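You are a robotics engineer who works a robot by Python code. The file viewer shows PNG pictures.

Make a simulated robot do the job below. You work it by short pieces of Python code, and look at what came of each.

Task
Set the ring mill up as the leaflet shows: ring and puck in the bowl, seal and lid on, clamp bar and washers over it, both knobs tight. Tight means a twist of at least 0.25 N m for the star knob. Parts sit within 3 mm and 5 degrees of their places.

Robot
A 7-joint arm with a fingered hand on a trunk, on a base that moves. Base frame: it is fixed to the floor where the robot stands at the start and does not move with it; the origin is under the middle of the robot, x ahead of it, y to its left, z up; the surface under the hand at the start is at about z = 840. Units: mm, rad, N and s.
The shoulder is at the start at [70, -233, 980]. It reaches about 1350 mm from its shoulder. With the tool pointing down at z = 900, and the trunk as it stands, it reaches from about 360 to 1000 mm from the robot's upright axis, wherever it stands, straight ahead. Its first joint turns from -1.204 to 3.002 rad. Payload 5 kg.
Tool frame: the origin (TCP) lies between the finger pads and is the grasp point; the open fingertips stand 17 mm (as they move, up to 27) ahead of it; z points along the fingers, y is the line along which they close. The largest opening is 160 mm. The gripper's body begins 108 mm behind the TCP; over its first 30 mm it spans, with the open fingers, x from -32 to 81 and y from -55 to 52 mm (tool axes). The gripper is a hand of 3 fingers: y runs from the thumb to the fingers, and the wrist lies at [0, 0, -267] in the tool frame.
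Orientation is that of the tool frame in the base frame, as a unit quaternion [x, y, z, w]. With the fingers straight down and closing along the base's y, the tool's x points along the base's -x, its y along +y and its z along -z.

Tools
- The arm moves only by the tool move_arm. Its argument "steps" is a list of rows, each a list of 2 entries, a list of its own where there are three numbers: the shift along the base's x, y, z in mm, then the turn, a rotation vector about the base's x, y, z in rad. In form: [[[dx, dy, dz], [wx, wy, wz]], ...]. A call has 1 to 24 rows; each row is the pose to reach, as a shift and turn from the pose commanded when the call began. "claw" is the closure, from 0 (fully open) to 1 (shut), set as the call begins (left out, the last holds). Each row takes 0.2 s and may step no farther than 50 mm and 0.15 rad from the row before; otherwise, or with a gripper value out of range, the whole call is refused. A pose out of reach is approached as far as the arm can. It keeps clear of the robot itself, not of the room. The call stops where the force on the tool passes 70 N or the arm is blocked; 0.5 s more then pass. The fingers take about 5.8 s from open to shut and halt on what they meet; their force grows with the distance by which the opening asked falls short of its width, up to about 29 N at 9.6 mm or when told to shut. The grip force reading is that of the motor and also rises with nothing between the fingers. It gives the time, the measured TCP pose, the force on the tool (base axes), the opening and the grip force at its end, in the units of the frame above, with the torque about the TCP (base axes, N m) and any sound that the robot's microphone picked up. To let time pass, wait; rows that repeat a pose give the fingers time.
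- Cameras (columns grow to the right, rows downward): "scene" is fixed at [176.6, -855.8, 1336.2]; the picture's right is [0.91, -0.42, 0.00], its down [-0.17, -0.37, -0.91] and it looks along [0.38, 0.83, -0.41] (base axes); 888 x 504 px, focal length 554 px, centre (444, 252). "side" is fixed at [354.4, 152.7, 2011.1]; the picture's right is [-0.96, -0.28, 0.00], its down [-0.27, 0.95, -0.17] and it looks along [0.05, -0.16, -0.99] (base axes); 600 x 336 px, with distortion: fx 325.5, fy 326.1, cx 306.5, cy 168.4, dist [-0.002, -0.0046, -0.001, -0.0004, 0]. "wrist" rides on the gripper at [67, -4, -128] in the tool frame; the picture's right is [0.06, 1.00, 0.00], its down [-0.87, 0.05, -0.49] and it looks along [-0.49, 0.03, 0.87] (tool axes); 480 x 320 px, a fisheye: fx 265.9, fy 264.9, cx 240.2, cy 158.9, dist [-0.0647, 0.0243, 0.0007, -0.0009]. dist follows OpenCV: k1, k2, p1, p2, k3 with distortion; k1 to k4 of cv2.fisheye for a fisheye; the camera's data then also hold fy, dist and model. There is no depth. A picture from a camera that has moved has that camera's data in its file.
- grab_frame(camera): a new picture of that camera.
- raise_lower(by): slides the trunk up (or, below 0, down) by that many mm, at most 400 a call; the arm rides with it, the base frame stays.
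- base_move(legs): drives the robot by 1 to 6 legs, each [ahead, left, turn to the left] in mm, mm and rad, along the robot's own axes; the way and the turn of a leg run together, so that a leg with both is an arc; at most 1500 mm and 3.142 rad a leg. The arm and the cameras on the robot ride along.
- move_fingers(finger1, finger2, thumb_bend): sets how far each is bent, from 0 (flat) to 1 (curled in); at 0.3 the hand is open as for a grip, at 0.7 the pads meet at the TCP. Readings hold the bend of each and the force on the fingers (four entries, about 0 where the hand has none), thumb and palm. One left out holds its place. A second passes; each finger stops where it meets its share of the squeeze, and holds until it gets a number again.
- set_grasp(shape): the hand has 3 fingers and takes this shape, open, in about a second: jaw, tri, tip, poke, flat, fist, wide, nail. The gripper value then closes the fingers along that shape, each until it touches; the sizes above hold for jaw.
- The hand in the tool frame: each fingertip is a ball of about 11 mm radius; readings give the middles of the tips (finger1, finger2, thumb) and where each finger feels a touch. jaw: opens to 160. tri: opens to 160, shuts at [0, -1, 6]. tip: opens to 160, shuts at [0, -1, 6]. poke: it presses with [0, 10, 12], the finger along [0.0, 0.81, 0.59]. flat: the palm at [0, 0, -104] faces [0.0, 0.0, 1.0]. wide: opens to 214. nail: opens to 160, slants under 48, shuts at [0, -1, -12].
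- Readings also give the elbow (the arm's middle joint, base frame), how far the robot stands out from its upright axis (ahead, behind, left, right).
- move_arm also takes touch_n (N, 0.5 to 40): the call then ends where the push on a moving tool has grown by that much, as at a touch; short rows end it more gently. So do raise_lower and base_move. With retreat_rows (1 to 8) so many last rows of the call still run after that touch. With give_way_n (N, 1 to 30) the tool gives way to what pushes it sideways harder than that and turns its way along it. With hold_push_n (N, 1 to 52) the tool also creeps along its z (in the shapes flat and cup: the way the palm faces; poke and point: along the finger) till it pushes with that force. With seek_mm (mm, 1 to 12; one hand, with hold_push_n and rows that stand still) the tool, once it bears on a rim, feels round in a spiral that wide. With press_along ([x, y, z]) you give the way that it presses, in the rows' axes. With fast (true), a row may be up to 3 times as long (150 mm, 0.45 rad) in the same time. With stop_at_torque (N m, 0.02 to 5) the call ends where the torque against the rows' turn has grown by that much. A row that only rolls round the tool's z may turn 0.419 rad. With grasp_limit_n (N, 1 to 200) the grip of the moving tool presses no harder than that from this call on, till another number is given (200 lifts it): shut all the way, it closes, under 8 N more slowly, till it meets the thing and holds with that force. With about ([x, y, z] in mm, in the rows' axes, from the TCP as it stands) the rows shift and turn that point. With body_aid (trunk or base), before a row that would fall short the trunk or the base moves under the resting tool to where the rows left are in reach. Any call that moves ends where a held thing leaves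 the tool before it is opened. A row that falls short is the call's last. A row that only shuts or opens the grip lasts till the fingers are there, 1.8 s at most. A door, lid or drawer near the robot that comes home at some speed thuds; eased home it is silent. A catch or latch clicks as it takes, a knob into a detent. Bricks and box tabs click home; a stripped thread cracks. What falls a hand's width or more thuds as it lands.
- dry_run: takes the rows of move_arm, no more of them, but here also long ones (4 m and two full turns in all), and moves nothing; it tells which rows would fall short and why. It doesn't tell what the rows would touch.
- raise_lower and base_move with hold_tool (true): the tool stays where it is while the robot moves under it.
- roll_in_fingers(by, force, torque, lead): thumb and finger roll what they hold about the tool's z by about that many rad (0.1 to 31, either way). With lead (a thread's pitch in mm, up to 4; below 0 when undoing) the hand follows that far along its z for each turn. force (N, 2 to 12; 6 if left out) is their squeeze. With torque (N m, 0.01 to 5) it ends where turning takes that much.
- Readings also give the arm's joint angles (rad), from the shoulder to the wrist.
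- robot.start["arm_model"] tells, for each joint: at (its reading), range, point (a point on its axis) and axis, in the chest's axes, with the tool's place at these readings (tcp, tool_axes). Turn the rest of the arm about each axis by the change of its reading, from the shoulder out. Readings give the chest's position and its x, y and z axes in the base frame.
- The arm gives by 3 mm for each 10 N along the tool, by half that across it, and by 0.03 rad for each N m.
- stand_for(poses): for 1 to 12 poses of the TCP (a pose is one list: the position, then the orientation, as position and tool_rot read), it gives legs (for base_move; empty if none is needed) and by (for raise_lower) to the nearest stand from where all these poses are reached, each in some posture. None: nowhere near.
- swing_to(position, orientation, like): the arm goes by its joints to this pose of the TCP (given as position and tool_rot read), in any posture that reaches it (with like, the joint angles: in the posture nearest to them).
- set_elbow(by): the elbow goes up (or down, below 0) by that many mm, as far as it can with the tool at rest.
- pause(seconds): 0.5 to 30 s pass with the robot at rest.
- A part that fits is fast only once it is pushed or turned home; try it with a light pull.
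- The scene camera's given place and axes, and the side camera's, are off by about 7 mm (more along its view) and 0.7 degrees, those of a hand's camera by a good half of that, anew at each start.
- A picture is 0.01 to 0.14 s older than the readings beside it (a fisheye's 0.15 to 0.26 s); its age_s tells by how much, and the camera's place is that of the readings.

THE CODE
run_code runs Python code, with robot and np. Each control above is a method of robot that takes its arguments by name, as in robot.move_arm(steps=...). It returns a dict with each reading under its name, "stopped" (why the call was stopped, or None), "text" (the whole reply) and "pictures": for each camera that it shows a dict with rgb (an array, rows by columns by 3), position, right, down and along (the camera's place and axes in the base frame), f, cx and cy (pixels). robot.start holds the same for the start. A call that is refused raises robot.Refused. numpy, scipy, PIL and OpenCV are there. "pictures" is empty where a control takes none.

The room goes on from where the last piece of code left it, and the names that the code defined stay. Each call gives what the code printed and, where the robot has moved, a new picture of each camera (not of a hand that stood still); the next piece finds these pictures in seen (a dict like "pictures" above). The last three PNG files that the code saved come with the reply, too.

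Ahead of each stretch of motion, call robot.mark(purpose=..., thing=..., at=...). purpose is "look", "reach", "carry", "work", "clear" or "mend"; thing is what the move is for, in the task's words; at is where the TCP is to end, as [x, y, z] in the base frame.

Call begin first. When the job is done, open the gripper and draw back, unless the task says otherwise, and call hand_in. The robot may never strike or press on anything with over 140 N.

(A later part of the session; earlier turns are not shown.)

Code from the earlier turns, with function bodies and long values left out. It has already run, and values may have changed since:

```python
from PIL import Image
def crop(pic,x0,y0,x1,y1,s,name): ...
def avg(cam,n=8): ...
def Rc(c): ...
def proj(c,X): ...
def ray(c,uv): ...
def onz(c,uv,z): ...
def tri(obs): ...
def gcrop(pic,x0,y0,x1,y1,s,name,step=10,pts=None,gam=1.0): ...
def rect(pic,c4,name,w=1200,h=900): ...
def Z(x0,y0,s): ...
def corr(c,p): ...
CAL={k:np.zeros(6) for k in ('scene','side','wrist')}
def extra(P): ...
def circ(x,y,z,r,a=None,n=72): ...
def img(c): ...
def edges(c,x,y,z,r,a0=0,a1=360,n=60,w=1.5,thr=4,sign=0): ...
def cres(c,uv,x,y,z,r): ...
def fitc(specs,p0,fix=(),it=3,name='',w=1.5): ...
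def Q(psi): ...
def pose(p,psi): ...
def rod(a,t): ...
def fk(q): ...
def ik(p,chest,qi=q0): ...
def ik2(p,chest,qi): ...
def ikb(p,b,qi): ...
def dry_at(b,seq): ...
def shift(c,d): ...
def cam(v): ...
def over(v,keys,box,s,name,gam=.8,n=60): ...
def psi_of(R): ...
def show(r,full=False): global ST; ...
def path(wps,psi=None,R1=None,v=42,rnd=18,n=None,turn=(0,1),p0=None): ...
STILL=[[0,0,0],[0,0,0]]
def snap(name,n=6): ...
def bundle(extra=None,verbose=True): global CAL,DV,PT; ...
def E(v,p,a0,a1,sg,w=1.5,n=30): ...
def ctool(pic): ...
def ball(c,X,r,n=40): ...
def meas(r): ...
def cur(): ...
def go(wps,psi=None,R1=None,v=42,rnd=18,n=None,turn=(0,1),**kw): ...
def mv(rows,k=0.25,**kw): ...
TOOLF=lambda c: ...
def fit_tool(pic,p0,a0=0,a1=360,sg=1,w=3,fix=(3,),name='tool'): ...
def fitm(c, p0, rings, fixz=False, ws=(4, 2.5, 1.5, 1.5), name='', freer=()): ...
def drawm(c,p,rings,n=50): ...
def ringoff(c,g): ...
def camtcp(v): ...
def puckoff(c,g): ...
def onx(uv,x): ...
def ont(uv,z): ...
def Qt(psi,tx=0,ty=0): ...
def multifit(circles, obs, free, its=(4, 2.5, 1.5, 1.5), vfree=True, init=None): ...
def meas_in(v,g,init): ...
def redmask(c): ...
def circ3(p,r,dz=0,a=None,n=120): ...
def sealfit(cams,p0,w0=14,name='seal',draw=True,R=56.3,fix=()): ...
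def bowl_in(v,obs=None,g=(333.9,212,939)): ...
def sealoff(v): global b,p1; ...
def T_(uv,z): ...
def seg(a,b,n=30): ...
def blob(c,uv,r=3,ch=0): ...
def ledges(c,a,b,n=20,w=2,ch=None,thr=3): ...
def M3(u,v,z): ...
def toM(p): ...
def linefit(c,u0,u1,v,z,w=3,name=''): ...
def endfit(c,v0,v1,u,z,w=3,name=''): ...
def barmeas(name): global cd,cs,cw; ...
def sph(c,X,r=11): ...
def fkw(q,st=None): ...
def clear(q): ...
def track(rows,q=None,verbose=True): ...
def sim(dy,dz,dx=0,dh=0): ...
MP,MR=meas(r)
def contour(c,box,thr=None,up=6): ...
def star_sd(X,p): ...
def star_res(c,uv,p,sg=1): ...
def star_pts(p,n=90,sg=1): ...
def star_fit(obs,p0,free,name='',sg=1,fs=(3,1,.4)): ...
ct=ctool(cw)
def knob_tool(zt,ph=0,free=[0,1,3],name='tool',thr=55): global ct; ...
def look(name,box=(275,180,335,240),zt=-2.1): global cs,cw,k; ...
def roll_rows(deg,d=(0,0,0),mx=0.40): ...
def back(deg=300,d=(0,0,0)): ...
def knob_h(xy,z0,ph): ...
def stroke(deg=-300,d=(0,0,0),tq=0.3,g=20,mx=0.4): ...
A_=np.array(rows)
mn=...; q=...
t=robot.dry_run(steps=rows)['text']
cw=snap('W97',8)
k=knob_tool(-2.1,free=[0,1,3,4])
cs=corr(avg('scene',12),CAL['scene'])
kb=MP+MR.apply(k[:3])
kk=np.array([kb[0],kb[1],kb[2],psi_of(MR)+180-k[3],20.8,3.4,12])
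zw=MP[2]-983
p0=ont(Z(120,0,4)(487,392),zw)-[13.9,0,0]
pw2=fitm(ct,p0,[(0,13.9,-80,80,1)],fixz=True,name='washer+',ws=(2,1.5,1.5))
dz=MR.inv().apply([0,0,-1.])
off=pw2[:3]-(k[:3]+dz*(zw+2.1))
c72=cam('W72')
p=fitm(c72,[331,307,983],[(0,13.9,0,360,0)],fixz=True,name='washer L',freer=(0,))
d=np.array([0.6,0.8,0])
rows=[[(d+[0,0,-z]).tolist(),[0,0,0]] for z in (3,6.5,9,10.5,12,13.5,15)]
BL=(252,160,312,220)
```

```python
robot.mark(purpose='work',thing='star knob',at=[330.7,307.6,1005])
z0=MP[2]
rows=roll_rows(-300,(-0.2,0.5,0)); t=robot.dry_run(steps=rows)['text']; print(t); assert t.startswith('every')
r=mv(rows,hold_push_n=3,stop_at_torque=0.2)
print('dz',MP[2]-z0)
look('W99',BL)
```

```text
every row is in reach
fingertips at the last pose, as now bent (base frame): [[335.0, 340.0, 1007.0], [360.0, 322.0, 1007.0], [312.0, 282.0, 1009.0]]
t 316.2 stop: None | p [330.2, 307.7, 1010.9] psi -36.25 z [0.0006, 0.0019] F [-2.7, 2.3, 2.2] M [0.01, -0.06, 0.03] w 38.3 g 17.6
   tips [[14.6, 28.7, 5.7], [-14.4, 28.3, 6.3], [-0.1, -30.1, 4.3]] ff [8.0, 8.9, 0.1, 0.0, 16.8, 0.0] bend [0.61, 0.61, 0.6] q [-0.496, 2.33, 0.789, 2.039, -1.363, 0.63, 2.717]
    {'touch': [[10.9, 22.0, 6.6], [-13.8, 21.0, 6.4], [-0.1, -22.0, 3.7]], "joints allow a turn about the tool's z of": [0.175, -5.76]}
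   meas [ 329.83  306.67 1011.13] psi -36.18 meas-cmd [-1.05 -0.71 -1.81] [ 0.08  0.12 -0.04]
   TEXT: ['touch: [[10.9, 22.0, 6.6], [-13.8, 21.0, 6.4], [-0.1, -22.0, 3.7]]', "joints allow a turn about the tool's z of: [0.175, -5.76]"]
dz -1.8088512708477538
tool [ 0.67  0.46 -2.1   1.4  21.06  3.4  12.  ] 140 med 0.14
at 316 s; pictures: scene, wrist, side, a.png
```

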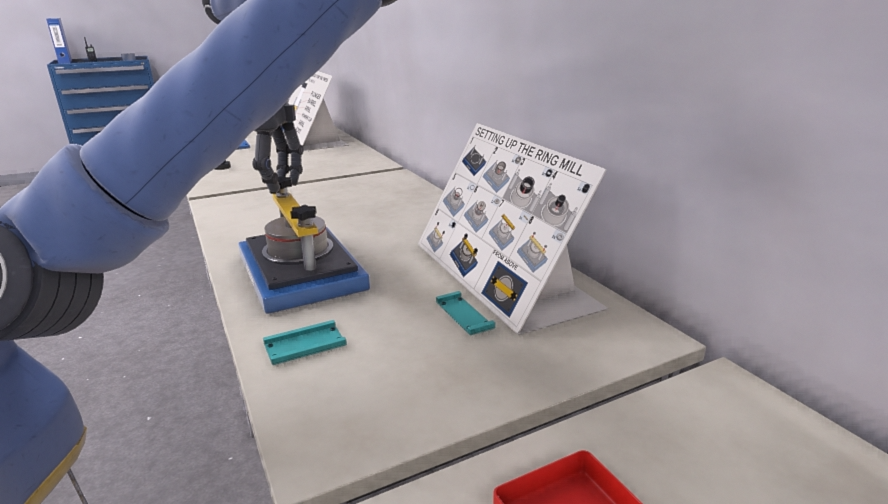

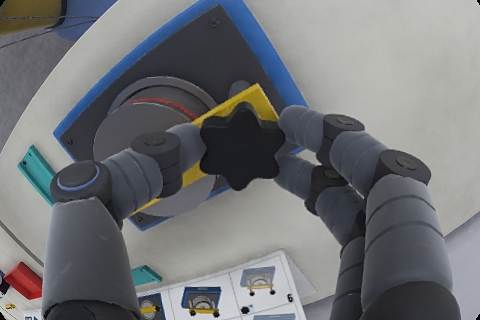

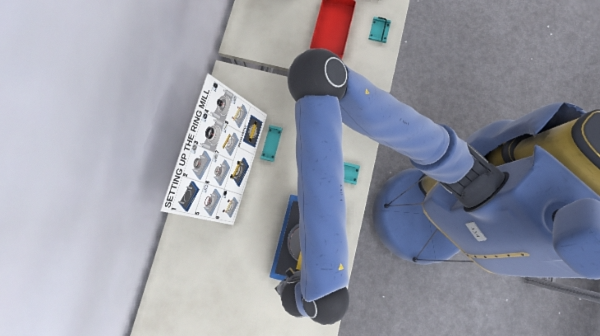

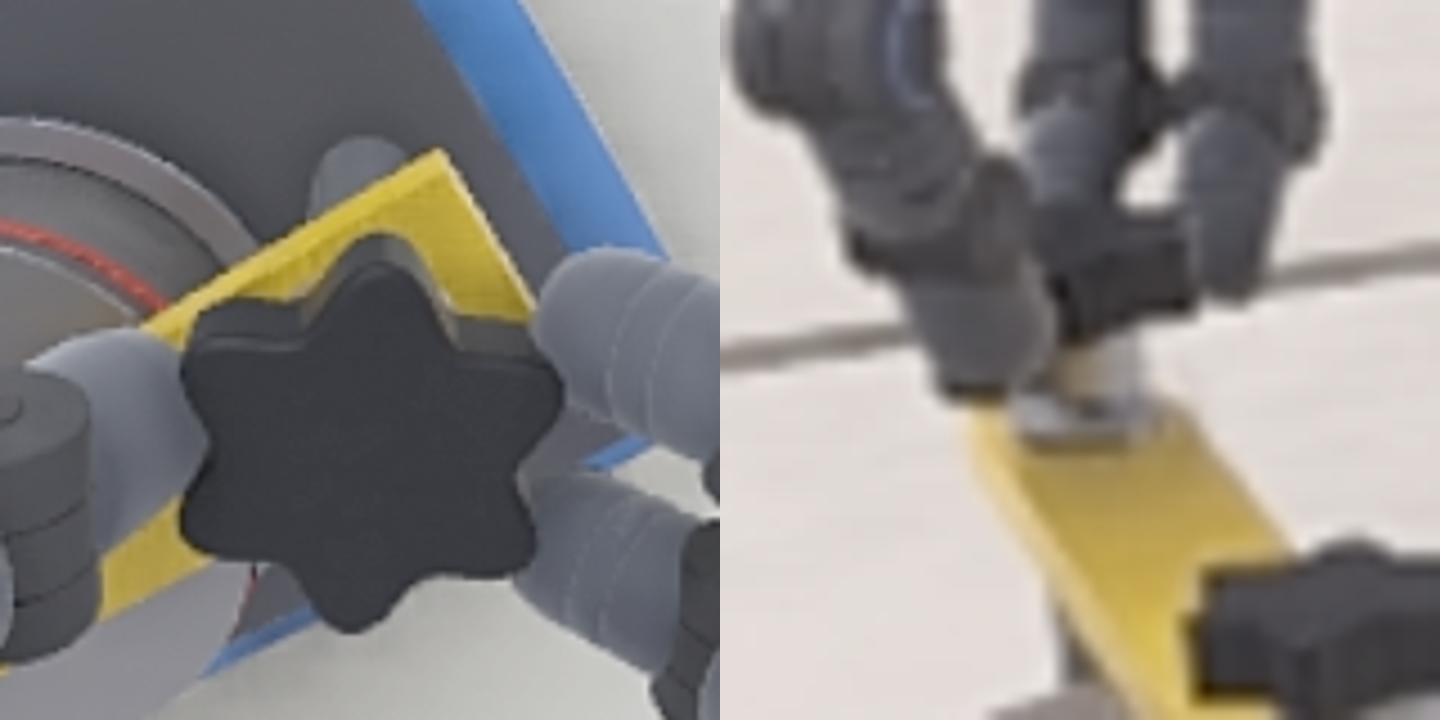

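```python
for i in range(3):
    r=back(d=(0,0,0.3))
    look('W10%d'%i,BL); kk=knob_h((330.3,306.8),1012.5-1.25*i,psi_of(MR)-k[3])
    assert np.hypot(k[0],k[1]-.8)<2.5 and abs(k[3])<5
    r=stroke(tq=0.18,g=14,mx=0.4)
    if r['stopped']: break
look('W103',BL)
```

```text
t 321.9 stop: None | p [330.4, 307.5, 1010.3] psi -95.59 z [-0.0043, -0.0012] F [-0.3, 0.3, -0.6] M [-0.01, -0.02, 0.0] w 57.7 g 0.0
   tips [[15.1, 39.2, 6.0], [-15.4, 39.2, 7.1], [0.2, -39.9, 3.6]] ff [0.0, 0.0, 0.0, 0.0, 0.0, 0.0] bend [0.56, 0.56, 0.55] q [-0.298, 2.534, 0.417, 2.059, -0.986, 0.733, -2.456]
    {"joints allow a turn about the tool's z of": [5.411, -0.524]}
   meas [ 330.7   307.51 1011.01] psi -95.59 meas-cmd [0.47 1.19 0.25] [-0.11  0.34  0.59]
tool [-0.75 -0.61 -2.1   2.52 21.18  3.4  12.  ] 144 med 0.12
knob (scene) [ 329.58  306.8  1012.2   -96.69   20.6     3.4    12.  ] med 0.98
t 323.2 stop: None | p [331.3, 308.0, 1009.3] psi -95.68 z [-0.0043, -0.0012] F [0.7, -0.3, -0.4] M [-0.02, -0.04, 0.01] w 40.5 g 14.2
   tips [[15.1, 29.5, 5.2], [-15.4, 28.6, 6.6], [-0.4, -31.7, 3.5]] ff [5.1, 5.3, 0.1, 0.1, 10.5, 0.0] bend [0.61, 0.61, 0.59] q [-0.298, 2.534, 0.417, 2.059, -0.986, 0.733, -2.454]
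    {'mean force': [0.17, -0.08, -0.06], 'touch': [[11.3, 20.8, 6.3], [-12.5, 20.7, 6.7], [0.0, -22.6, 3.5]], "joints allow a turn about the tool's z of": [5.411, -0.524]}
   meas [ 331.64  307.34 1009.65] psi -95.70 meas-cmd [ 1.29  0.71 -1.18] [-0.12  0.23  0.34]
t 328.0 stop: None | p [331.7, 307.9, 1007.5] psi -36.00 z [0.0, -0.0063] F [-3.6, 0.0, 2.3] M [0.01, 0.04, 0.02] w 40.4 g 14.3
   tips [[15.1, 29.5, 5.2], [-15.2, 27.9, 6.3], [-0.4, -31.7, 3.5]] ff [6.6, 6.1, 0.0, 0.1, 13.7, 0.0] bend [0.61, 0.61, 0.6] q [-0.463, 2.36, 0.723, 2.039, -1.307, 0.646, 2.721]
    {'touch': [[12.0, 21.3, 6.5], [-12.3, 20.4, 5.3], [0.2, -21.8, 4.1]], "joints allow a turn about the tool's z of": [0.175, -5.76]}
   meas [ 331.85  307.96 1008.05] psi -35.95 meas-cmd [ 1.18  1.16 -2.48] [-0.25 -0.08 -0.  ]
   TEXT: ['touch: [[12.0, 21.3, 6.5], [-12.3, 20.4, 5.3], [0.2, -21.8, 4.1]]', "joints allow a turn about the tool's z of: [0.175, -5.76]"]
t 333.5 stop: None | p [331.9, 306.2, 1007.0] psi -95.84 z [-0.0059, -0.0054] F [-0.2, 0.6, -0.2] M [0.0, -0.02, -0.02] w 58.1 g 0.0
   tips [[15.1, 38.8, 6.3], [-15.5, 38.3, 6.0], [-0.9, -40.1, 3.8]] ff [0.0, 0.1, 0.1, 0.0, 0.0, 0.1] bend [0.56, 0.56, 0.55] q [-0.3, 2.534, 0.412, 2.061, -0.981, 0.733, -2.452]
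    {"joints allow a turn about the tool's z of": [5.411, -0.524]}
   meas [ 331.9   306.44 1006.73] psi -95.81 meas-cmd [-0.5  -1.52 -0.93] [-0.04  0.15  0.14]
tool [-0.54 -0.93 -2.1   1.99 21.67  3.4  12.  ] 143 med 0.13
knob (scene) [ 329.93  306.8  1010.84  -99.03   20.6     3.4    12.  ] med 0.89
t 335.1 stop: None | p [331.4, 306.4, 1006.8] psi -95.84 z [-0.0046, -0.0068] F [-0.2, 0.2, 0.0] M [0.03, 0.0, 0.0] w 38.6 g 14.0
   tips [[14.6, 29.2, 5.3], [-14.9, 27.9, 5.7], [0.6, -30.9, 5.8]] ff [5.6, 6.1, 0.0, 0.1, 12.3, 0.0] bend [0.61, 0.61, 0.6] q [-0.3, 2.536, 0.412, 2.061, -0.979, 0.733, -2.449]
    {'mean force': [-0.07, 0.13, 0.13], 'touch': [[11.9, 20.5, 6.2], [-13.2, 20.6, 6.2], [0.7, -22.4, 5.1]], "joints allow a turn about the tool's z of": [5.411, -0.524]}
   meas [ 331.45  306.65 1006.51] psi -95.89 meas-cmd [-0.82 -0.94 -0.92] [-0.09  0.05  0.02]
t 339.9 stop: None | p [331.0, 307.4, 1005.5] psi -36.25 z [-0.0038, 0.0012] F [-0.6, 0.0, 1.9] M [0.03, -0.03, 0.01] w 38.0 g 13.7
   tips [[14.6, 29.2, 5.3], [-14.8, 29.8, 6.3], [0.6, -30.9, 5.8]] ff [6.3, 6.9, 0.1, 0.0, 13.7, 0.0] bend [0.61, 0.61, 0.6] q [-0.459, 2.354, 0.721, 2.046, -1.299, 0.642, 2.73]
    {'touch': [[11.9, 21.5, 6.1], [-13.6, 20.5, 5.9], [0.1, -21.6, 4.6]], "joints allow a turn about the tool's z of": [0.175, -5.76]}
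   meas [ 330.5   307.21 1005.36] psi -36.17 meas-cmd [-1.56 -0.14 -1.84] [ 0.5   0.27 -0.26]
   TEXT: ['touch: [[11.9, 21.5, 6.1], [-13.6, 20.5, 5.9], [0.1, -21.6, 4.6]]', "joints allow a turn about the tool's z of: [0.175, -5.76]"]
t 344.6 stop: None | p [330.6, 308.0, 1005.6] psi -95.84 z [-0.003, -0.0027] F [-0.5, 0.3, -1.0] M [0.01, -0.01, 0.01] w 57.3 g 0.1
   tips [[15.2, 40.4, 7.2], [-14.8, 39.5, 6.9], [-1.0, -40.9, 5.4]] ff [0.1, 0.0, 0.0, 0.0, 0.1, 0.0] bend [0.55, 0.55, 0.56] q [-0.302, 2.539, 0.407, 2.065, -0.969, 0.73, -2.445]
    {"joints allow a turn about the tool's z of": [5.411, -0.524]}
   meas [ 330.98  308.12 1005.06] psi -95.79 meas-cmd [ 0.38  0.92 -0.03] [-0.39  0.24  0.39]
tool [-2.19 -0.72 -2.1   2.47 21.84  3.4  12.  ] 143 med 0.11
knob (scene) [ 329.65  306.8  1009.58  -98.34   20.6     3.4    12.  ] med 0.82
Traceback (most recent call last):
  File "code154", line 4, in <module>
    assert np.hypot(k[0],k[1]-.8)<2.5 and abs(k[3])<5
           ^^^^^^^^^^^^^^^^^^^^^^^^^^^^^^^^^^^^^^^^^^
AssertionError
at 345 s; pictures: scene, wrist, side, a.png
```

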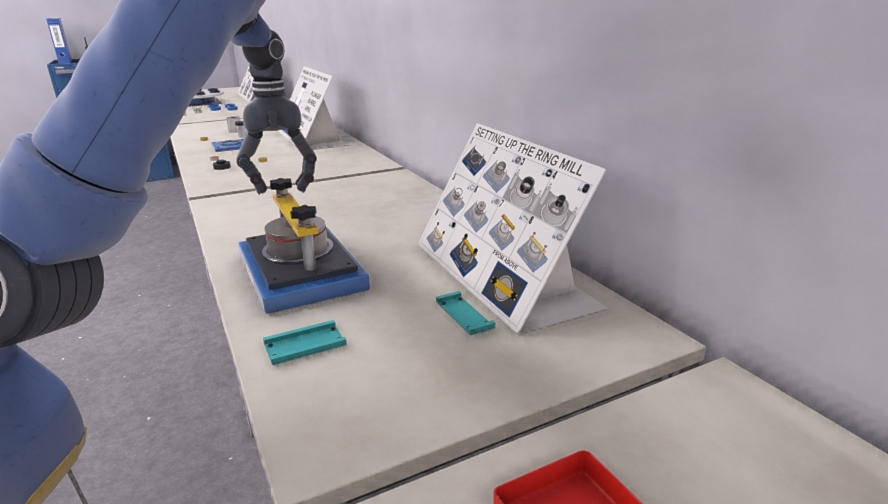

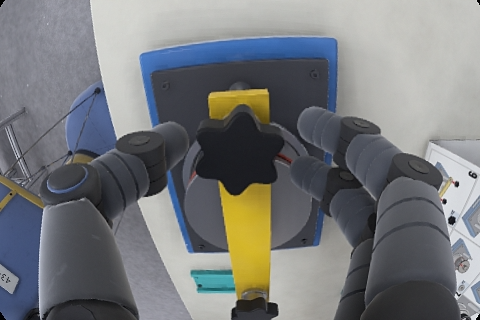

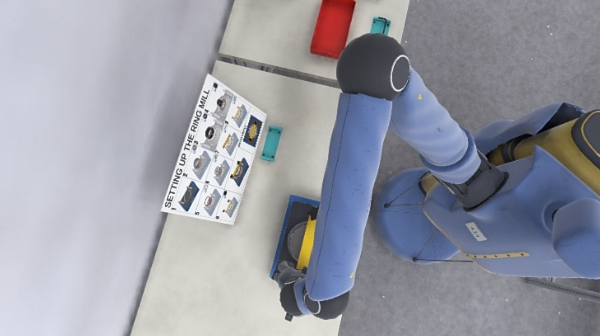

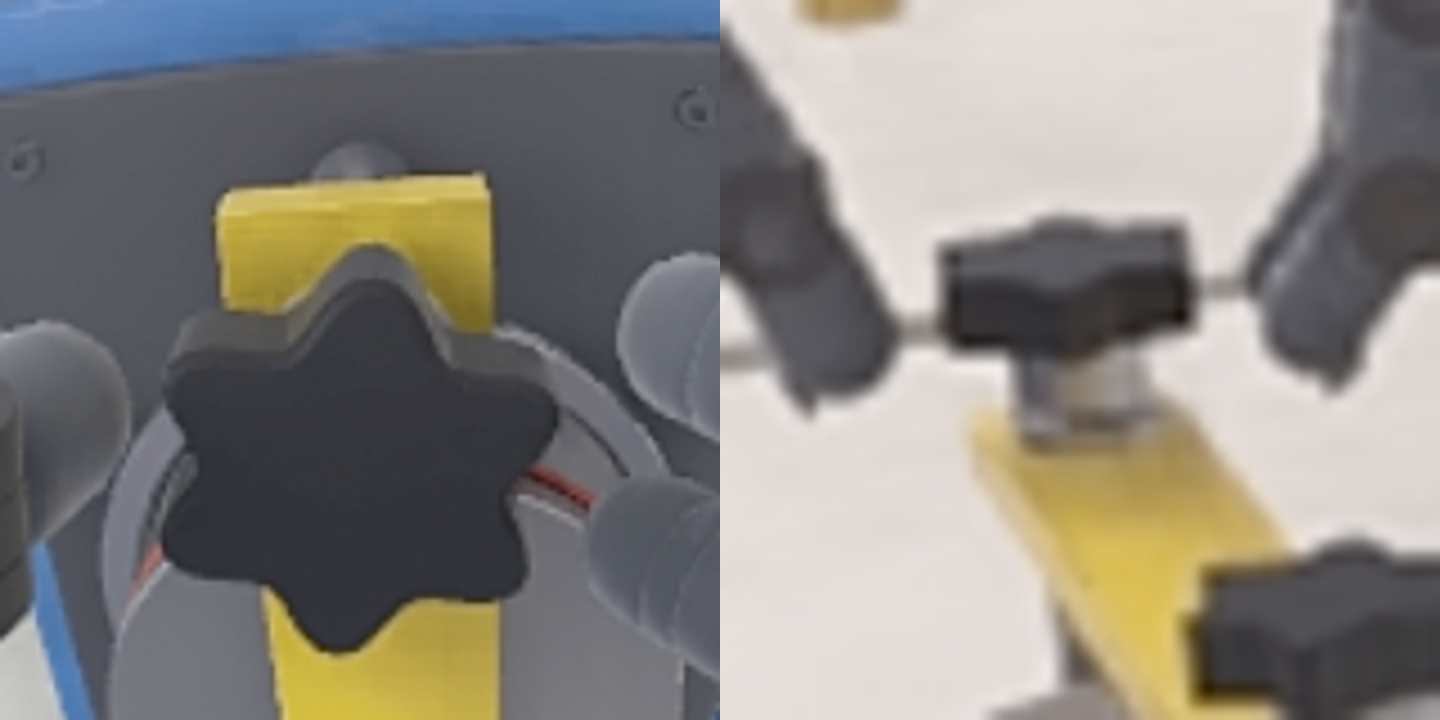

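```python
def stroke(deg=-300,d=None,tq=0.3,g=20,mx=0.4):
    rows=[STILL] if d is None else [[list(map(float,d)),[0,0,0]]]*5
    r=mv(rows,claw=1,grasp_limit_n=g)
    if r['grasp_force']<.5*min(g,28): r=mv([STILL]*2)
    assert r['grasp_force']>.5*min(g,28) and r['width']>34
    return mv(roll_rows(deg,mx=mx),hold_push_n=2,stop_at_torque=tq)
r=stroke(d=(-1.0,-0.6,2.0),tq=0.18,g=14)
if not r['stopped']:
    r=back(d=(0,0,0.8))
look('W104',BL)
if r['width']>50: kk=knob_h((330.3,306.8),1008.3,psi_of(MR)-k[3])
```

```text
t 346.0 stop: None | p [329.5, 308.0, 1005.6] psi -95.84 z [-0.0045, -0.004] F [0.3, -0.2, -0.3] M [0.0, -0.03, 0.0] w 38.4 g 13.7
   tips [[15.1, 29.6, 6.7], [-14.5, 30.2, 6.8], [-0.1, -30.3, 5.2]] ff [5.5, 6.8, 0.0, 0.0, 11.9, 0.1] bend [0.6, 0.6, 0.61] q [-0.316, 2.513, 0.445, 2.063, -1.016, 0.721, -2.452]
    {'mean force': [0.62, -0.04, 0.17], 'touch': [[12.6, 22.9, 5.9], [-12.8, 22.4, 6.0], [0.1, -21.0, 4.4]], "joints allow a turn about the tool's z of": [5.411, -0.524]}
   meas [ 329.75  307.43 1005.64] psi -95.86 meas-cmd [ 0.06  0.59 -1.45] [-0.36  0.2   0.22]
t 350.8 stop: None | p [331.6, 307.0, 1005.8] psi -36.25 z [-0.0006, -0.0082] F [2.9, -0.5, 3.0] M [-0.04, -0.01, 0.05] w 38.4 g 14.3
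   tips [[15.1, 29.6, 6.7], [-15.0, 29.4, 5.4], [0.1, -30.9, 5.3]] ff [6.0, 7.7, 0.1, 0.0, 13.0, 0.1] bend [0.61, 0.61, 0.6] q [-0.469, 2.356, 0.73, 2.044, -1.311, 0.641, 2.73]
    {'touch': [[10.6, 22.3, 5.4], [-12.4, 21.3, 6.2], [0.1, -21.9, 5.3]], "joints allow a turn about the tool's z of": [0.175, -5.76]}
   meas [ 331.63  307.46 1005.1 ] psi -36.17 meas-cmd [ 1.92  0.47 -1.62] [-0.35 -0.11 -0.14]
   TEXT: ['touch: [[10.6, 22.3, 5.4], [-12.4, 21.3, 6.2], [0.1, -21.9, 5.3]]', "joints allow a turn about the tool's z of: [0.175, -5.76]"]
t 355.5 stop: None | p [329.6, 306.6, 1004.4] psi -95.75 z [-0.0056, 0.0003] F [0.2, 0.6, 0.4] M [0.01, -0.01, 0.02] w 57.6 g 0.0
   tips [[15.3, 38.4, 6.2], [-15.3, 39.5, 6.3], [0.2, -41.2, 5.8]] ff [0.0, 0.0, 0.0, 0.1, 0.0, 0.0] bend [0.56, 0.55, 0.56] q [-0.3, 2.532, 0.412, 2.07, -0.974, 0.726, -2.442]
    {"joints allow a turn about the tool's z of": [5.411, -0.524]}
   meas [ 329.41  305.97 1004.49] psi -95.76 meas-cmd [-1.78 -1.56 -0.52] [ 0.17 -0.09  0.4 ]
tool [ 0.54  1.82 -2.1   2.7  21.57  3.4  12.  ] 142 med 0.12
knob (scene) [ 329.75  306.8  1008.33 -100.14   20.6     3.4    12.  ] med 0.80
at 356 s; pictures: scene, wrist, side, a.png
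```

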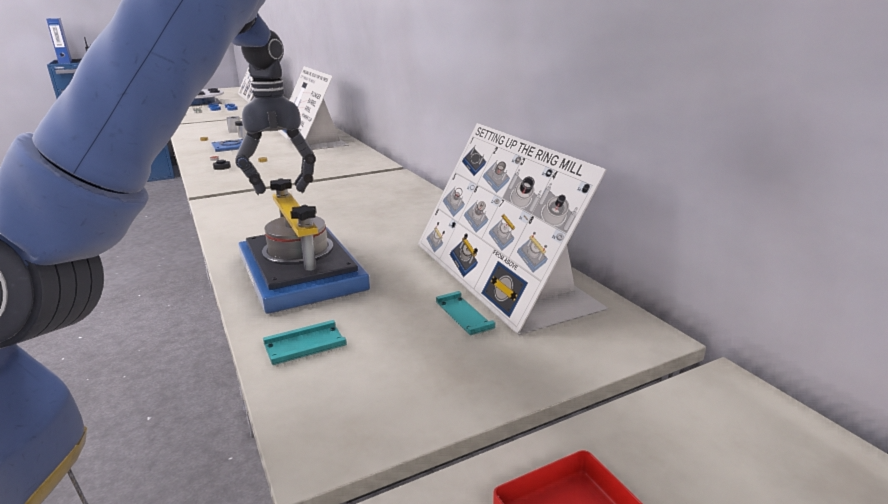

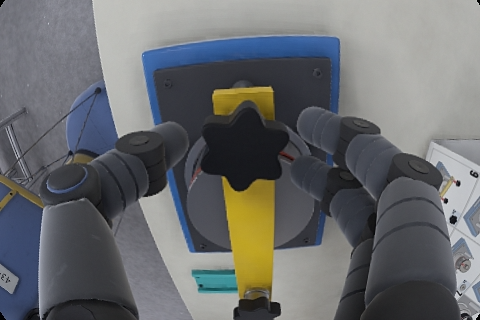

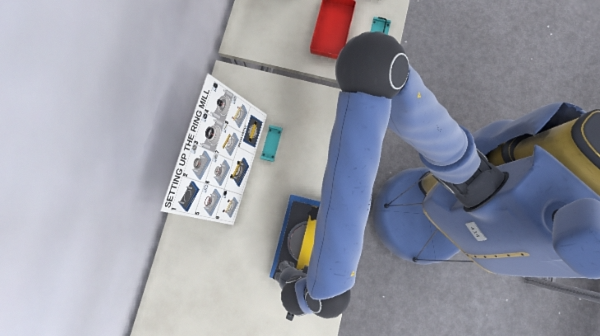

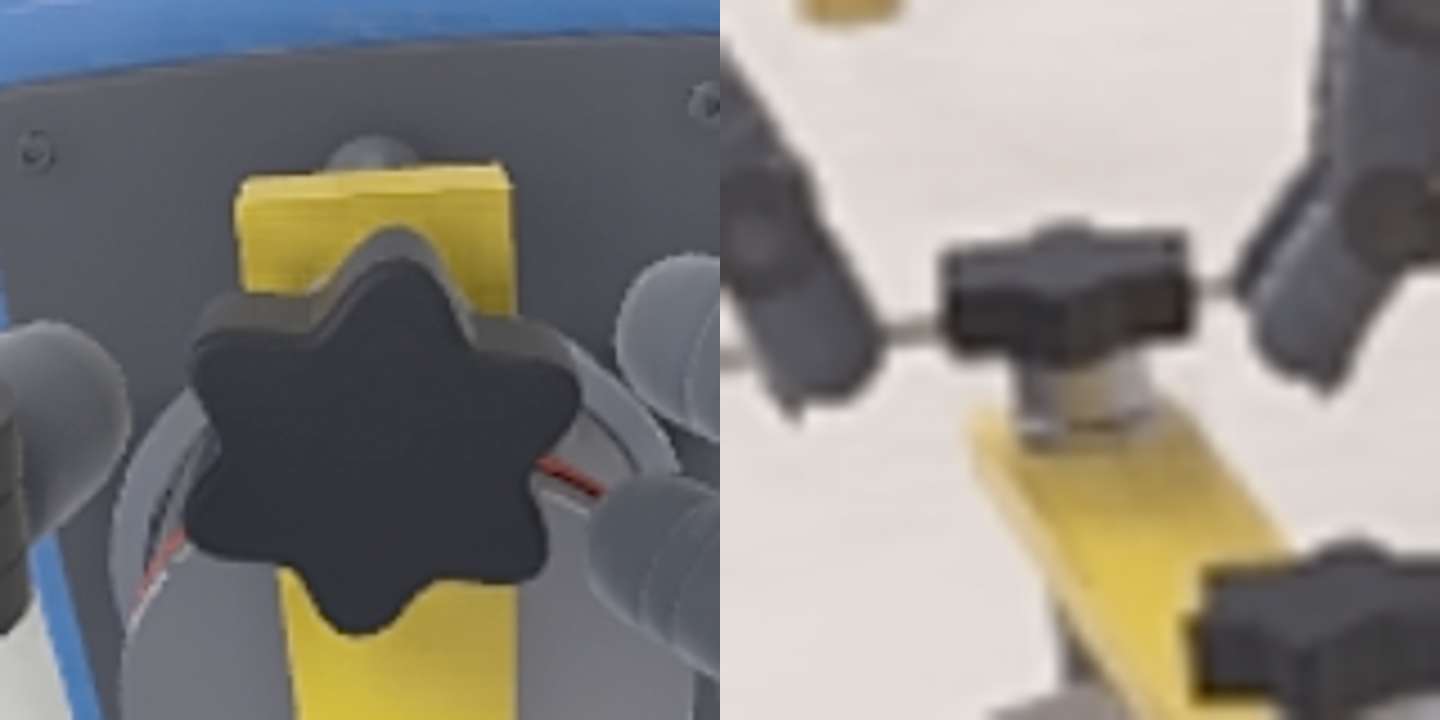

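```python
r=stroke(deg=-303,d=(0.8,0.8,0.5),tq=0.2,g=200,mx=0.24)
look('W105',BL)
```

```text
t 357.0 stop: None | p [331.0, 307.3, 1004.7] psi -95.84 z [-0.0045, -0.004] F [1.3, -0.5, -0.4] M [0.0, -0.04, 0.06] w 37.1 g 29.4
   tips [[14.0, 29.4, 5.9], [-15.4, 29.9, 5.7], [-0.7, -28.7, 3.4]] ff [12.8, 14.1, 0.0, 0.0, 25.4, 0.0] bend [0.6, 0.61, 0.61] q [-0.314, 2.515, 0.442, 2.066, -1.009, 0.717, -2.449]
    {'mean force': [1.04, -0.18, 0.2], 'touch': [[11.6, 23.3, 6.0], [-13.4, 22.0, 6.2], [0.2, -20.4, 3.8]], "joints allow a turn about the tool's z of": [5.411, -0.524]}
   meas [ 330.85  306.53 1004.98] psi -95.86 meas-cmd [-0.7  -1.41 -0.4 ] [ 0.05 -0.1   0.2 ]
t 362.6 stop: stopped in row 24: the torque grew by the amount asked; the commanded pose is now the measured one | p [330.9, 307.6, 1002.8] psi -38.54 z [-0.0032, -0.0031] F [1.8, -2.1, 1.8] M [0.02, -0.01, 0.21] w 37.6 g 28.5
   tips [[14.5, 28.7, 5.1], [-15.4, 29.4, 6.2], [0.6, -29.5, 4.2]] ff [14.2, 14.9, 0.1, 0.0, 28.5, 0.0] bend [0.61, 0.61, 0.61] q [-0.469, 2.353, 0.73, 2.047, -1.307, 0.639, 2.772]
    {'touch': [[11.9, 22.8, 5.4], [-13.5, 22.3, 6.2], [0.1, -21.2, 3.5]], "joints allow a turn about the tool's z of": [0.175, -5.76], 'stopped in row 24': 'the torque grew by the amount asked; the commanded pose is now the measured one'}
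   meas [ 330.8   306.66 1003.01] psi -38.49 meas-cmd [-0.57 -0.93 -2.27] [0.15 0.15 0.53]
   TEXT: ['touch: [[11.9, 22.8, 5.4], [-13.5, 22.3, 6.2], [0.1, -21.2, 3.5]]', "joints allow a turn about the tool's z of: [0.175, -5.76]", 'stopped in row 24: the torque grew by the amount asked; the commanded pose is now the measured one']
tool [-0.57  1.14 -2.1   1.91 21.65  3.4  12.  ] 139 med 0.15
at 363 s; pictures: scene, wrist, side, a.png
```

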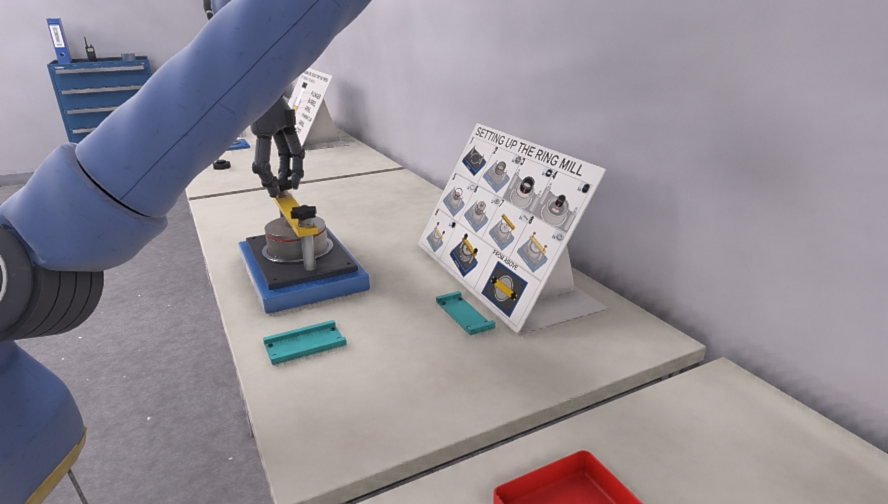

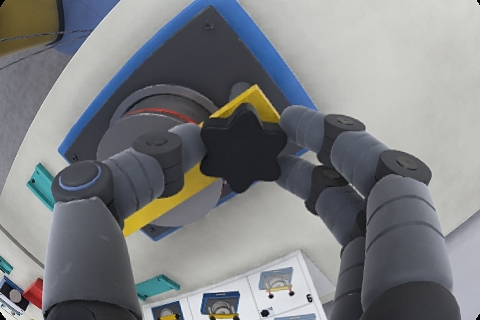

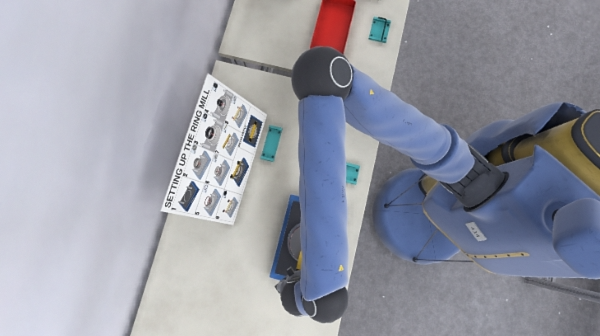

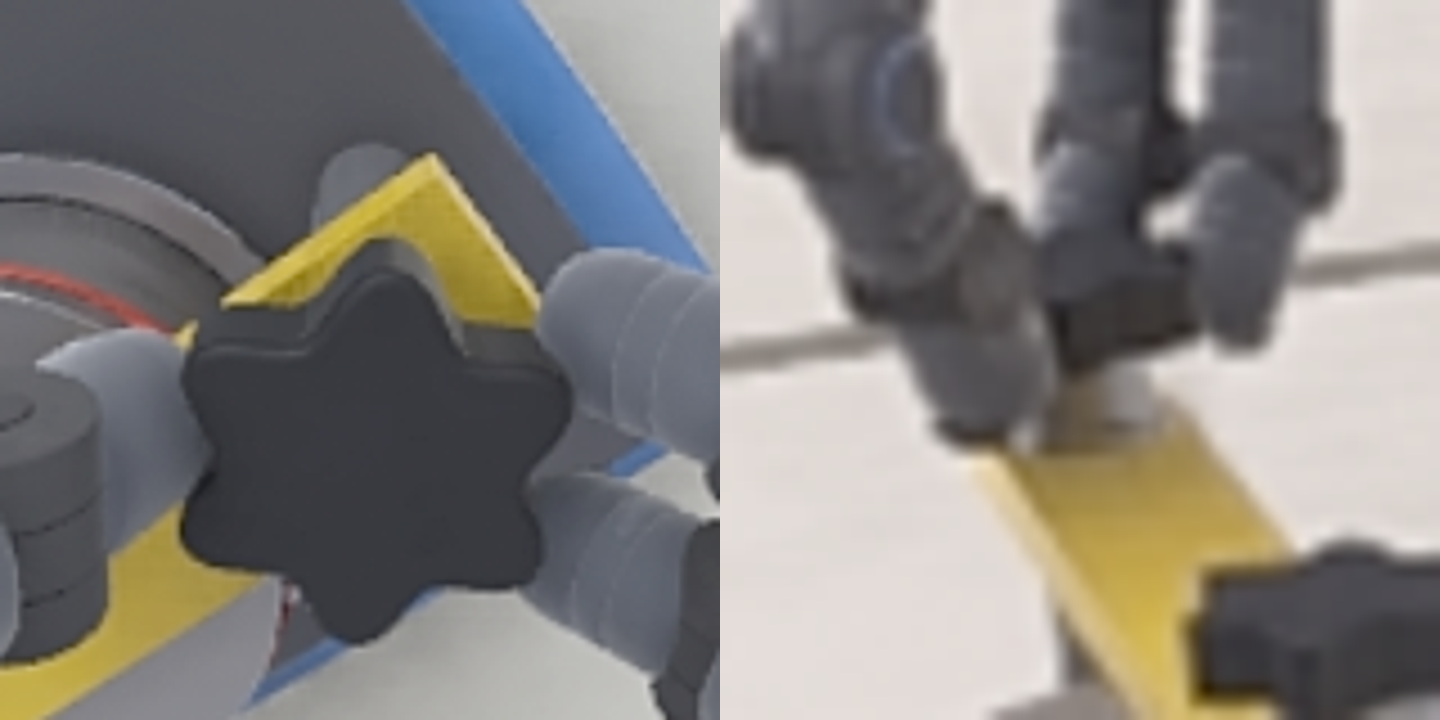

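```python
rows=[[[0,0,0],[0,0,-a]] for a in (0.03,0.06,0.09,0.12,0.145,0.165,0.175)]
print(robot.dry_run(steps=rows)['text'])
r=mv(rows,stop_at_torque=0.33)
look('W106',BL)
```

```text
every row is in reach
fingertips at the last pose, as now bent (base frame): [[342.0, 337.0, 997.0], [362.0, 315.0, 997.0], [308.0, 287.0, 999.0]]
t 364.7 stop: None | p [330.9, 307.6, 1002.9] psi -47.90 z [-0.0035, -0.0028] F [3.2, -0.7, 0.1] M [0.0, -0.07, 0.4] w 37.6 g 29.5
   tips [[14.5, 28.7, 5.1], [-15.4, 29.4, 6.2], [0.6, -29.5, 4.2]] ff [14.8, 14.9, 0.0, 0.0, 27.5, 0.0] bend [0.61, 0.61, 0.61] q [-0.438, 2.375, 0.677, 2.051, -1.258, 0.653, 2.946]
    {'touch': [[11.9, 22.4, 6.4], [-12.7, 21.9, 5.8], [0.0, -21.4, 3.7]], "joints allow a turn about the tool's z of": [0.0, -5.934]}
   meas [ 330.52  307.46 1003.36] psi -47.91 meas-cmd [-0.01  0.48  0.89] [0.05 0.05 0.6 ]
tool [-0.57  1.25 -2.1   0.95 21.64  3.4  12.  ] 141 med 0.15
at 365 s; pictures: scene, wrist, side, a.png
```

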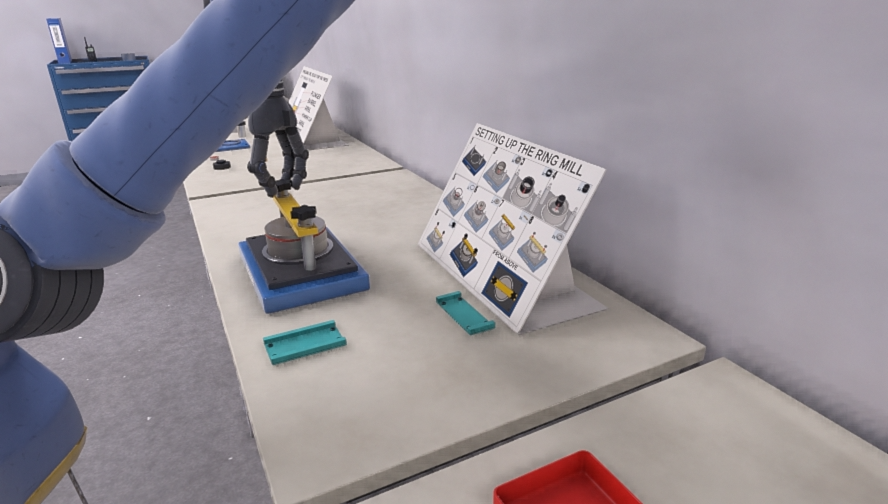

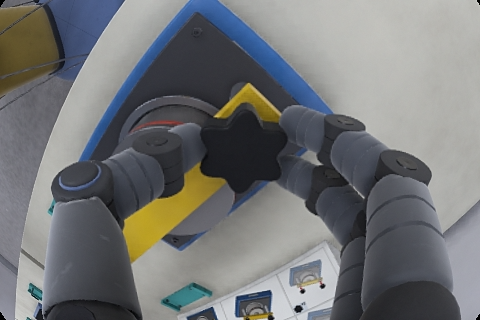

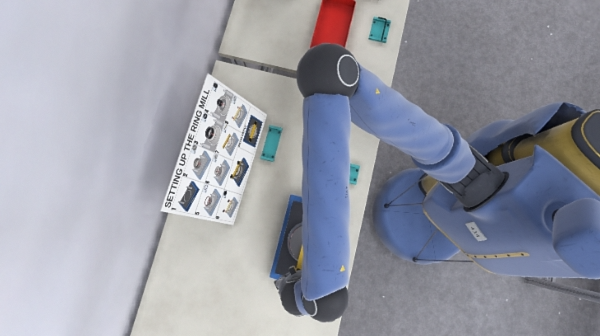

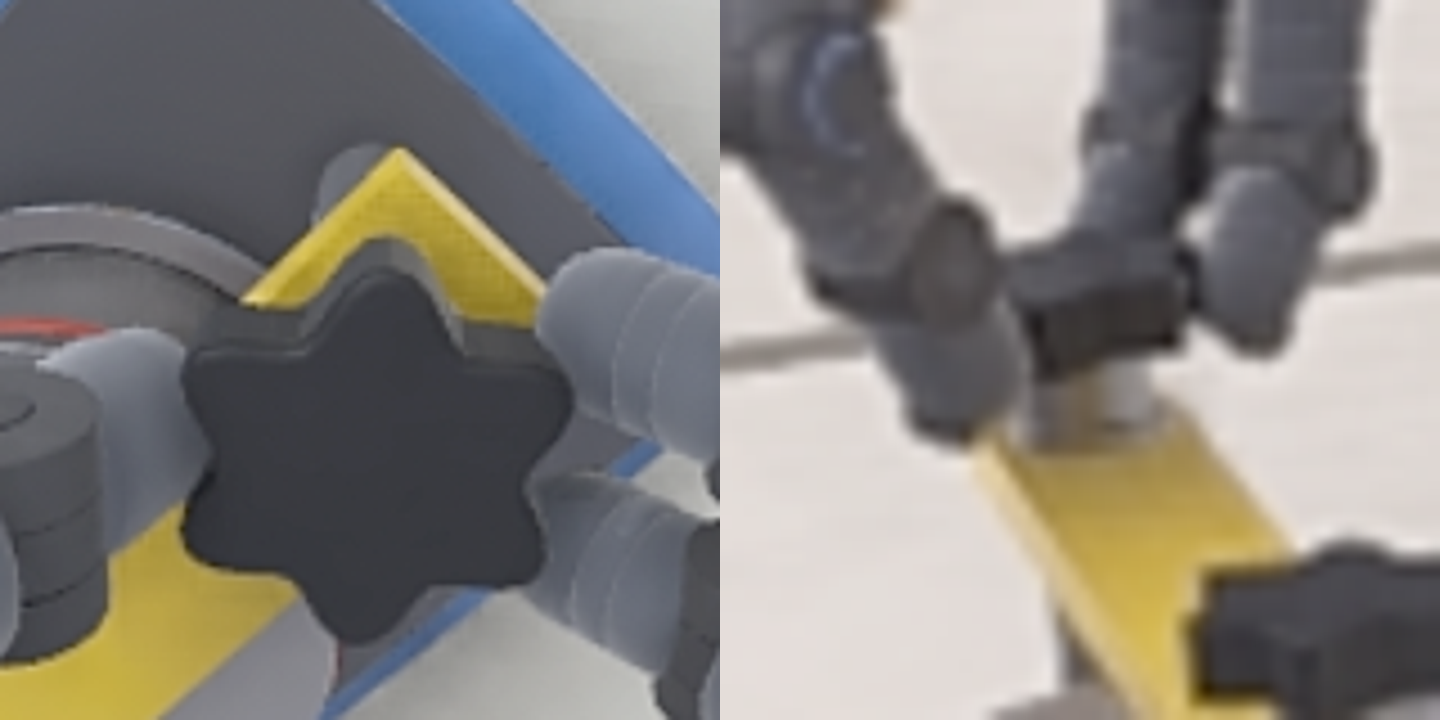

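```python
robot.mark(purpose='clear',thing='star knob',at=[370,-20,1110])
CP=MP.copy(); CR=MR
r=mv([STILL,[[0,0,6],[0,0,0.03]],[[0,0,22],[0,0,0.12]],[[0,-4,46],[0,0,0.22]]],claw=1-64/160)
rows=path([[335,270,1095],[370,-20,1110]],psi=0,v=45)
t=robot.dry_run(steps=rows)['text']; print(t); assert t.startswith('every')
r=mv(rows,claw=0.2)
cw=snap('W107',8); cs=corr(avg('scene',16),CAL['scene']); cd=corr(avg('side',16),CAL['side'])
gcrop(cs,230,165,380,320,6,'a.png',step=0,gam=.8)
gcrop(cd,260,185,355,300,8,'b.png',step=0,gam=.8)
Image.fromarray(cw['rgb']).resize((960,640),Image.BICUBIC).save('c.png')
```

```text
t 366.8 stop: None | p [330.3, 301.8, 1052.8] psi -36.11 z [-0.0038, -0.0051] F [0.2, -0.3, 1.1] M [0.07, 0.02, 0.03] w 63.3 g 0.0
   tips [[15.1, 42.4, 6.6], [-14.5, 42.3, 7.3], [0.3, -44.0, 5.7]] ff [0.0, 0.0, 0.0, 0.1, 0.0, 0.0] bend [0.54, 0.54, 0.54] q [-0.37, 2.412, 0.66, 2.009, -1.293, 0.735, 2.688]
    {"joints allow a turn about the tool's z of": [0.349, -5.76]}
   meas [ 330.4   302.18 1052.66] psi -36.08 meas-cmd [-0.12 -1.28  3.3 ] [-0.13 -0.02 -0.77]
every row is in reach
fingertips at the last pose, as now bent (base frame): [[355.0, 22.0, 1103.0], [385.0, 22.0, 1102.0], [369.0, -64.0, 1104.0]]
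t 370.0 stop: None | p [368.4, -19.5, 1108.1] psi -0.69 z [0.0, 0.004] F [-0.7, -0.2, 0.8] M [0.03, 0.0, 0.01] w 125.9 g 0.1
   tips [[15.4, 74.3, 7.6], [-15.2, 75.0, 5.6], [0.4, -76.0, 5.0]] ff [0.0, 0.0, 0.0, 0.0, 0.0, 0.0] bend [0.38, 0.38, 0.39] q [0.456, 2.452, -0.098, 2.25, -1.346, 0.887, 1.618]
    {"joints allow a turn about the tool's z of": [1.396, -4.538]}
   meas [ 369.19  -19.66 1107.39] psi -0.71 meas-cmd [-0.81  0.34 -2.61] [ 0.19 -0.03 -0.71]
at 370 s; pictures: scene, wrist, side, a.png, b.png, c.png
```

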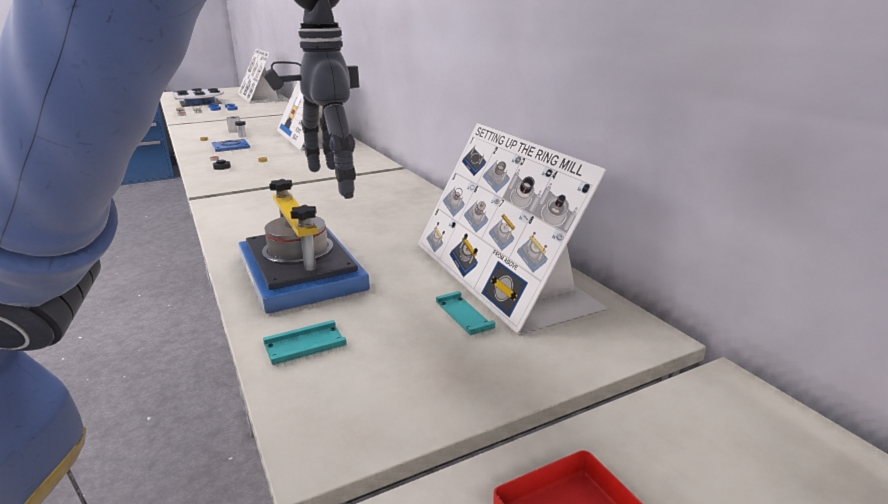

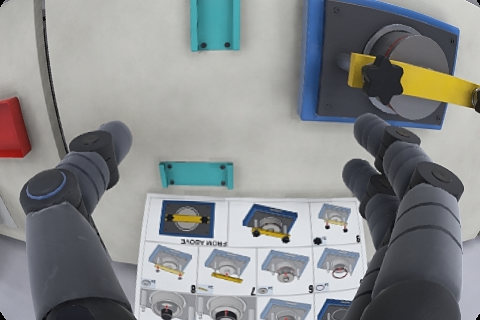

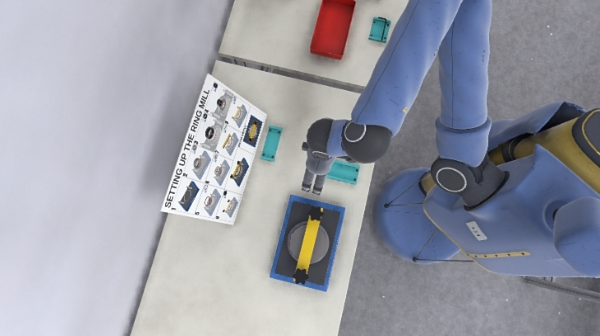

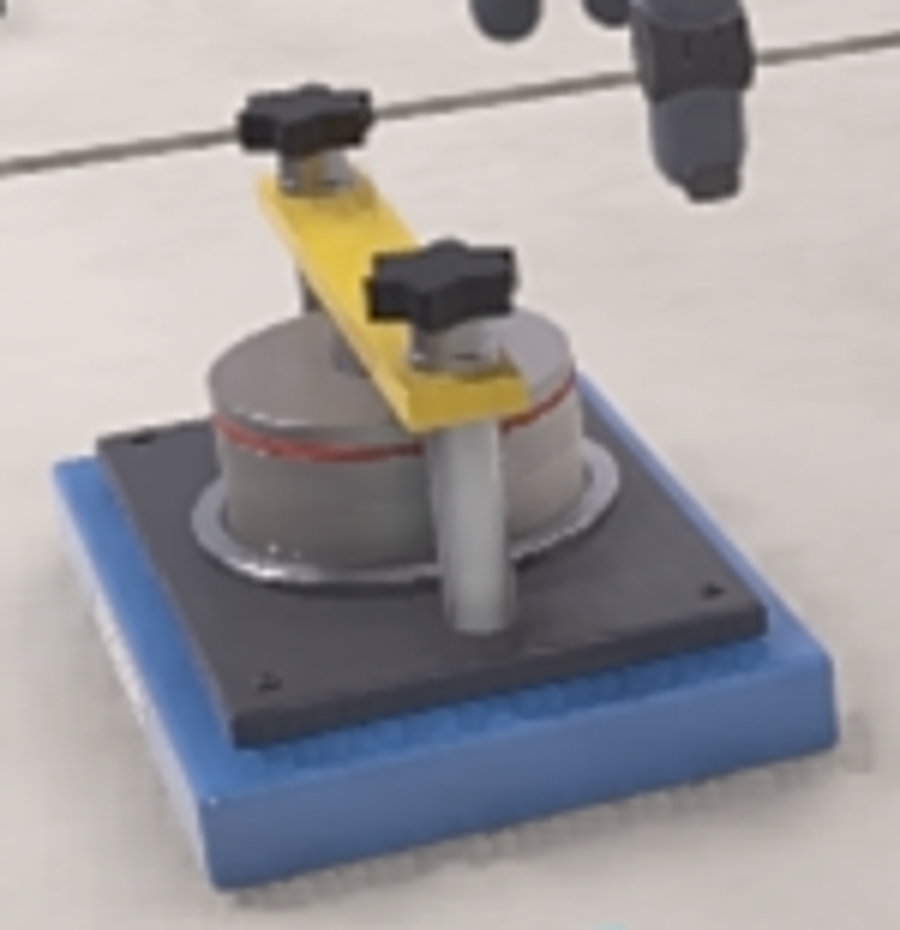

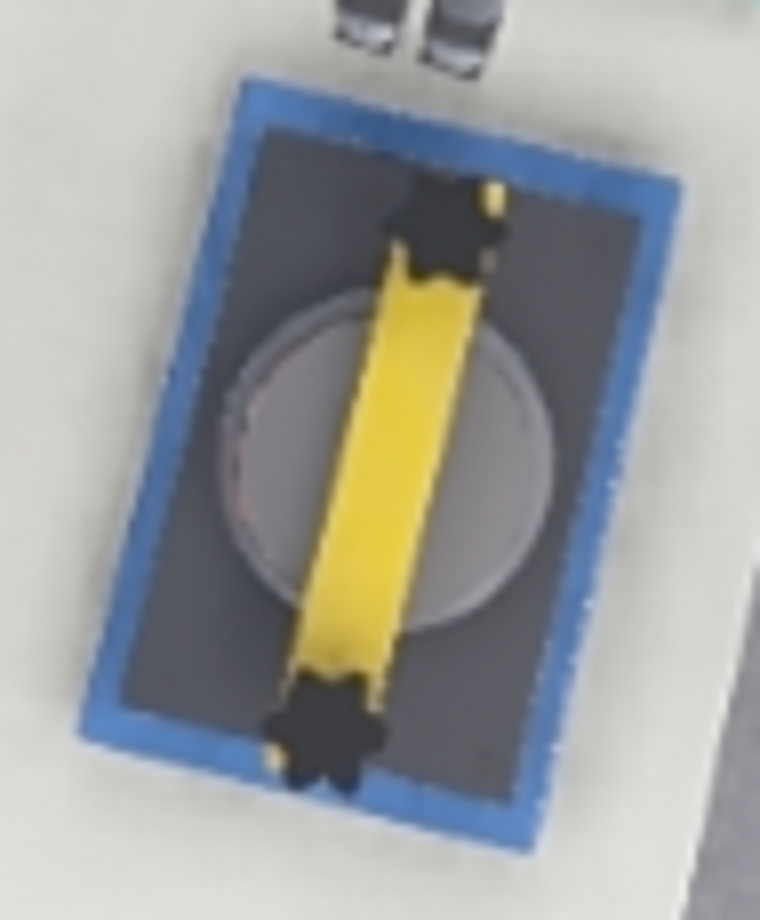

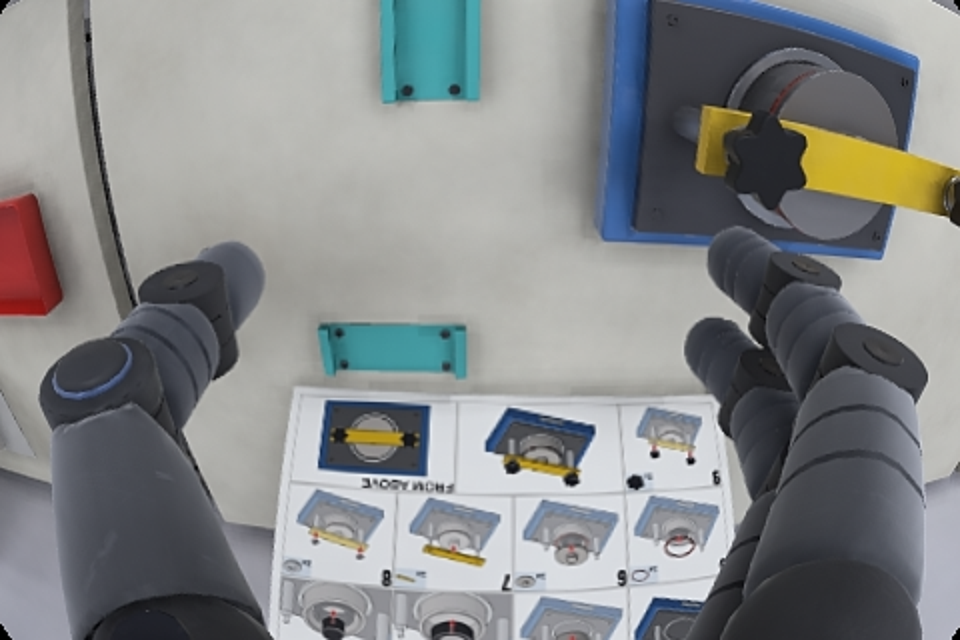

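```python
for v in (18,-18): linefit(cd,-65,65,v,978.3,2,'bar')
knob_h((338.5,117.8),1007.5,-47); knob_h((330.3,306.8),1007.2,-49)
p=fitm(cs,[334,211.9,945.6],[(0,58,150,250,0),(0,58,-50,10,0)],fixz=True,name='lid',freer=(),ws=(2,1.5,1.5))
s0=robot.start['pictures']['scene']['rgb'].astype(float).mean(2); s1_=cs['fl'].mean(2); s1_*=np.median(s0[100:300,650:850])/np.median(s1_[100:300,650:850])
ov=np.dstack([s0,s1_,s1_]).clip(0,255).astype(np.uint8)
Image.fromarray(ov[90:504,180:760]).resize((1160,828),Image.BICUBIC).save('a.png')
```

```text
bar n 30 v at u0 17.07 u1 18.53 slope deg 0.64 res 0.33
bar n 30 v at u0 -19.33 u1 -18.17 slope deg 0.51 res 0.42
knob (scene) [ 338.3   117.8  1007.59  -49.87   20.6     3.4    12.  ] med 0.71
knob (scene) [ 329.71  306.8  1007.02  -48.11   20.6     3.4    12.  ] med 1.02
lid [333.54 211.71 945.6   58.    58.  ] n [24, 13] med 0.20
at 370 s; pictures: a.png
```

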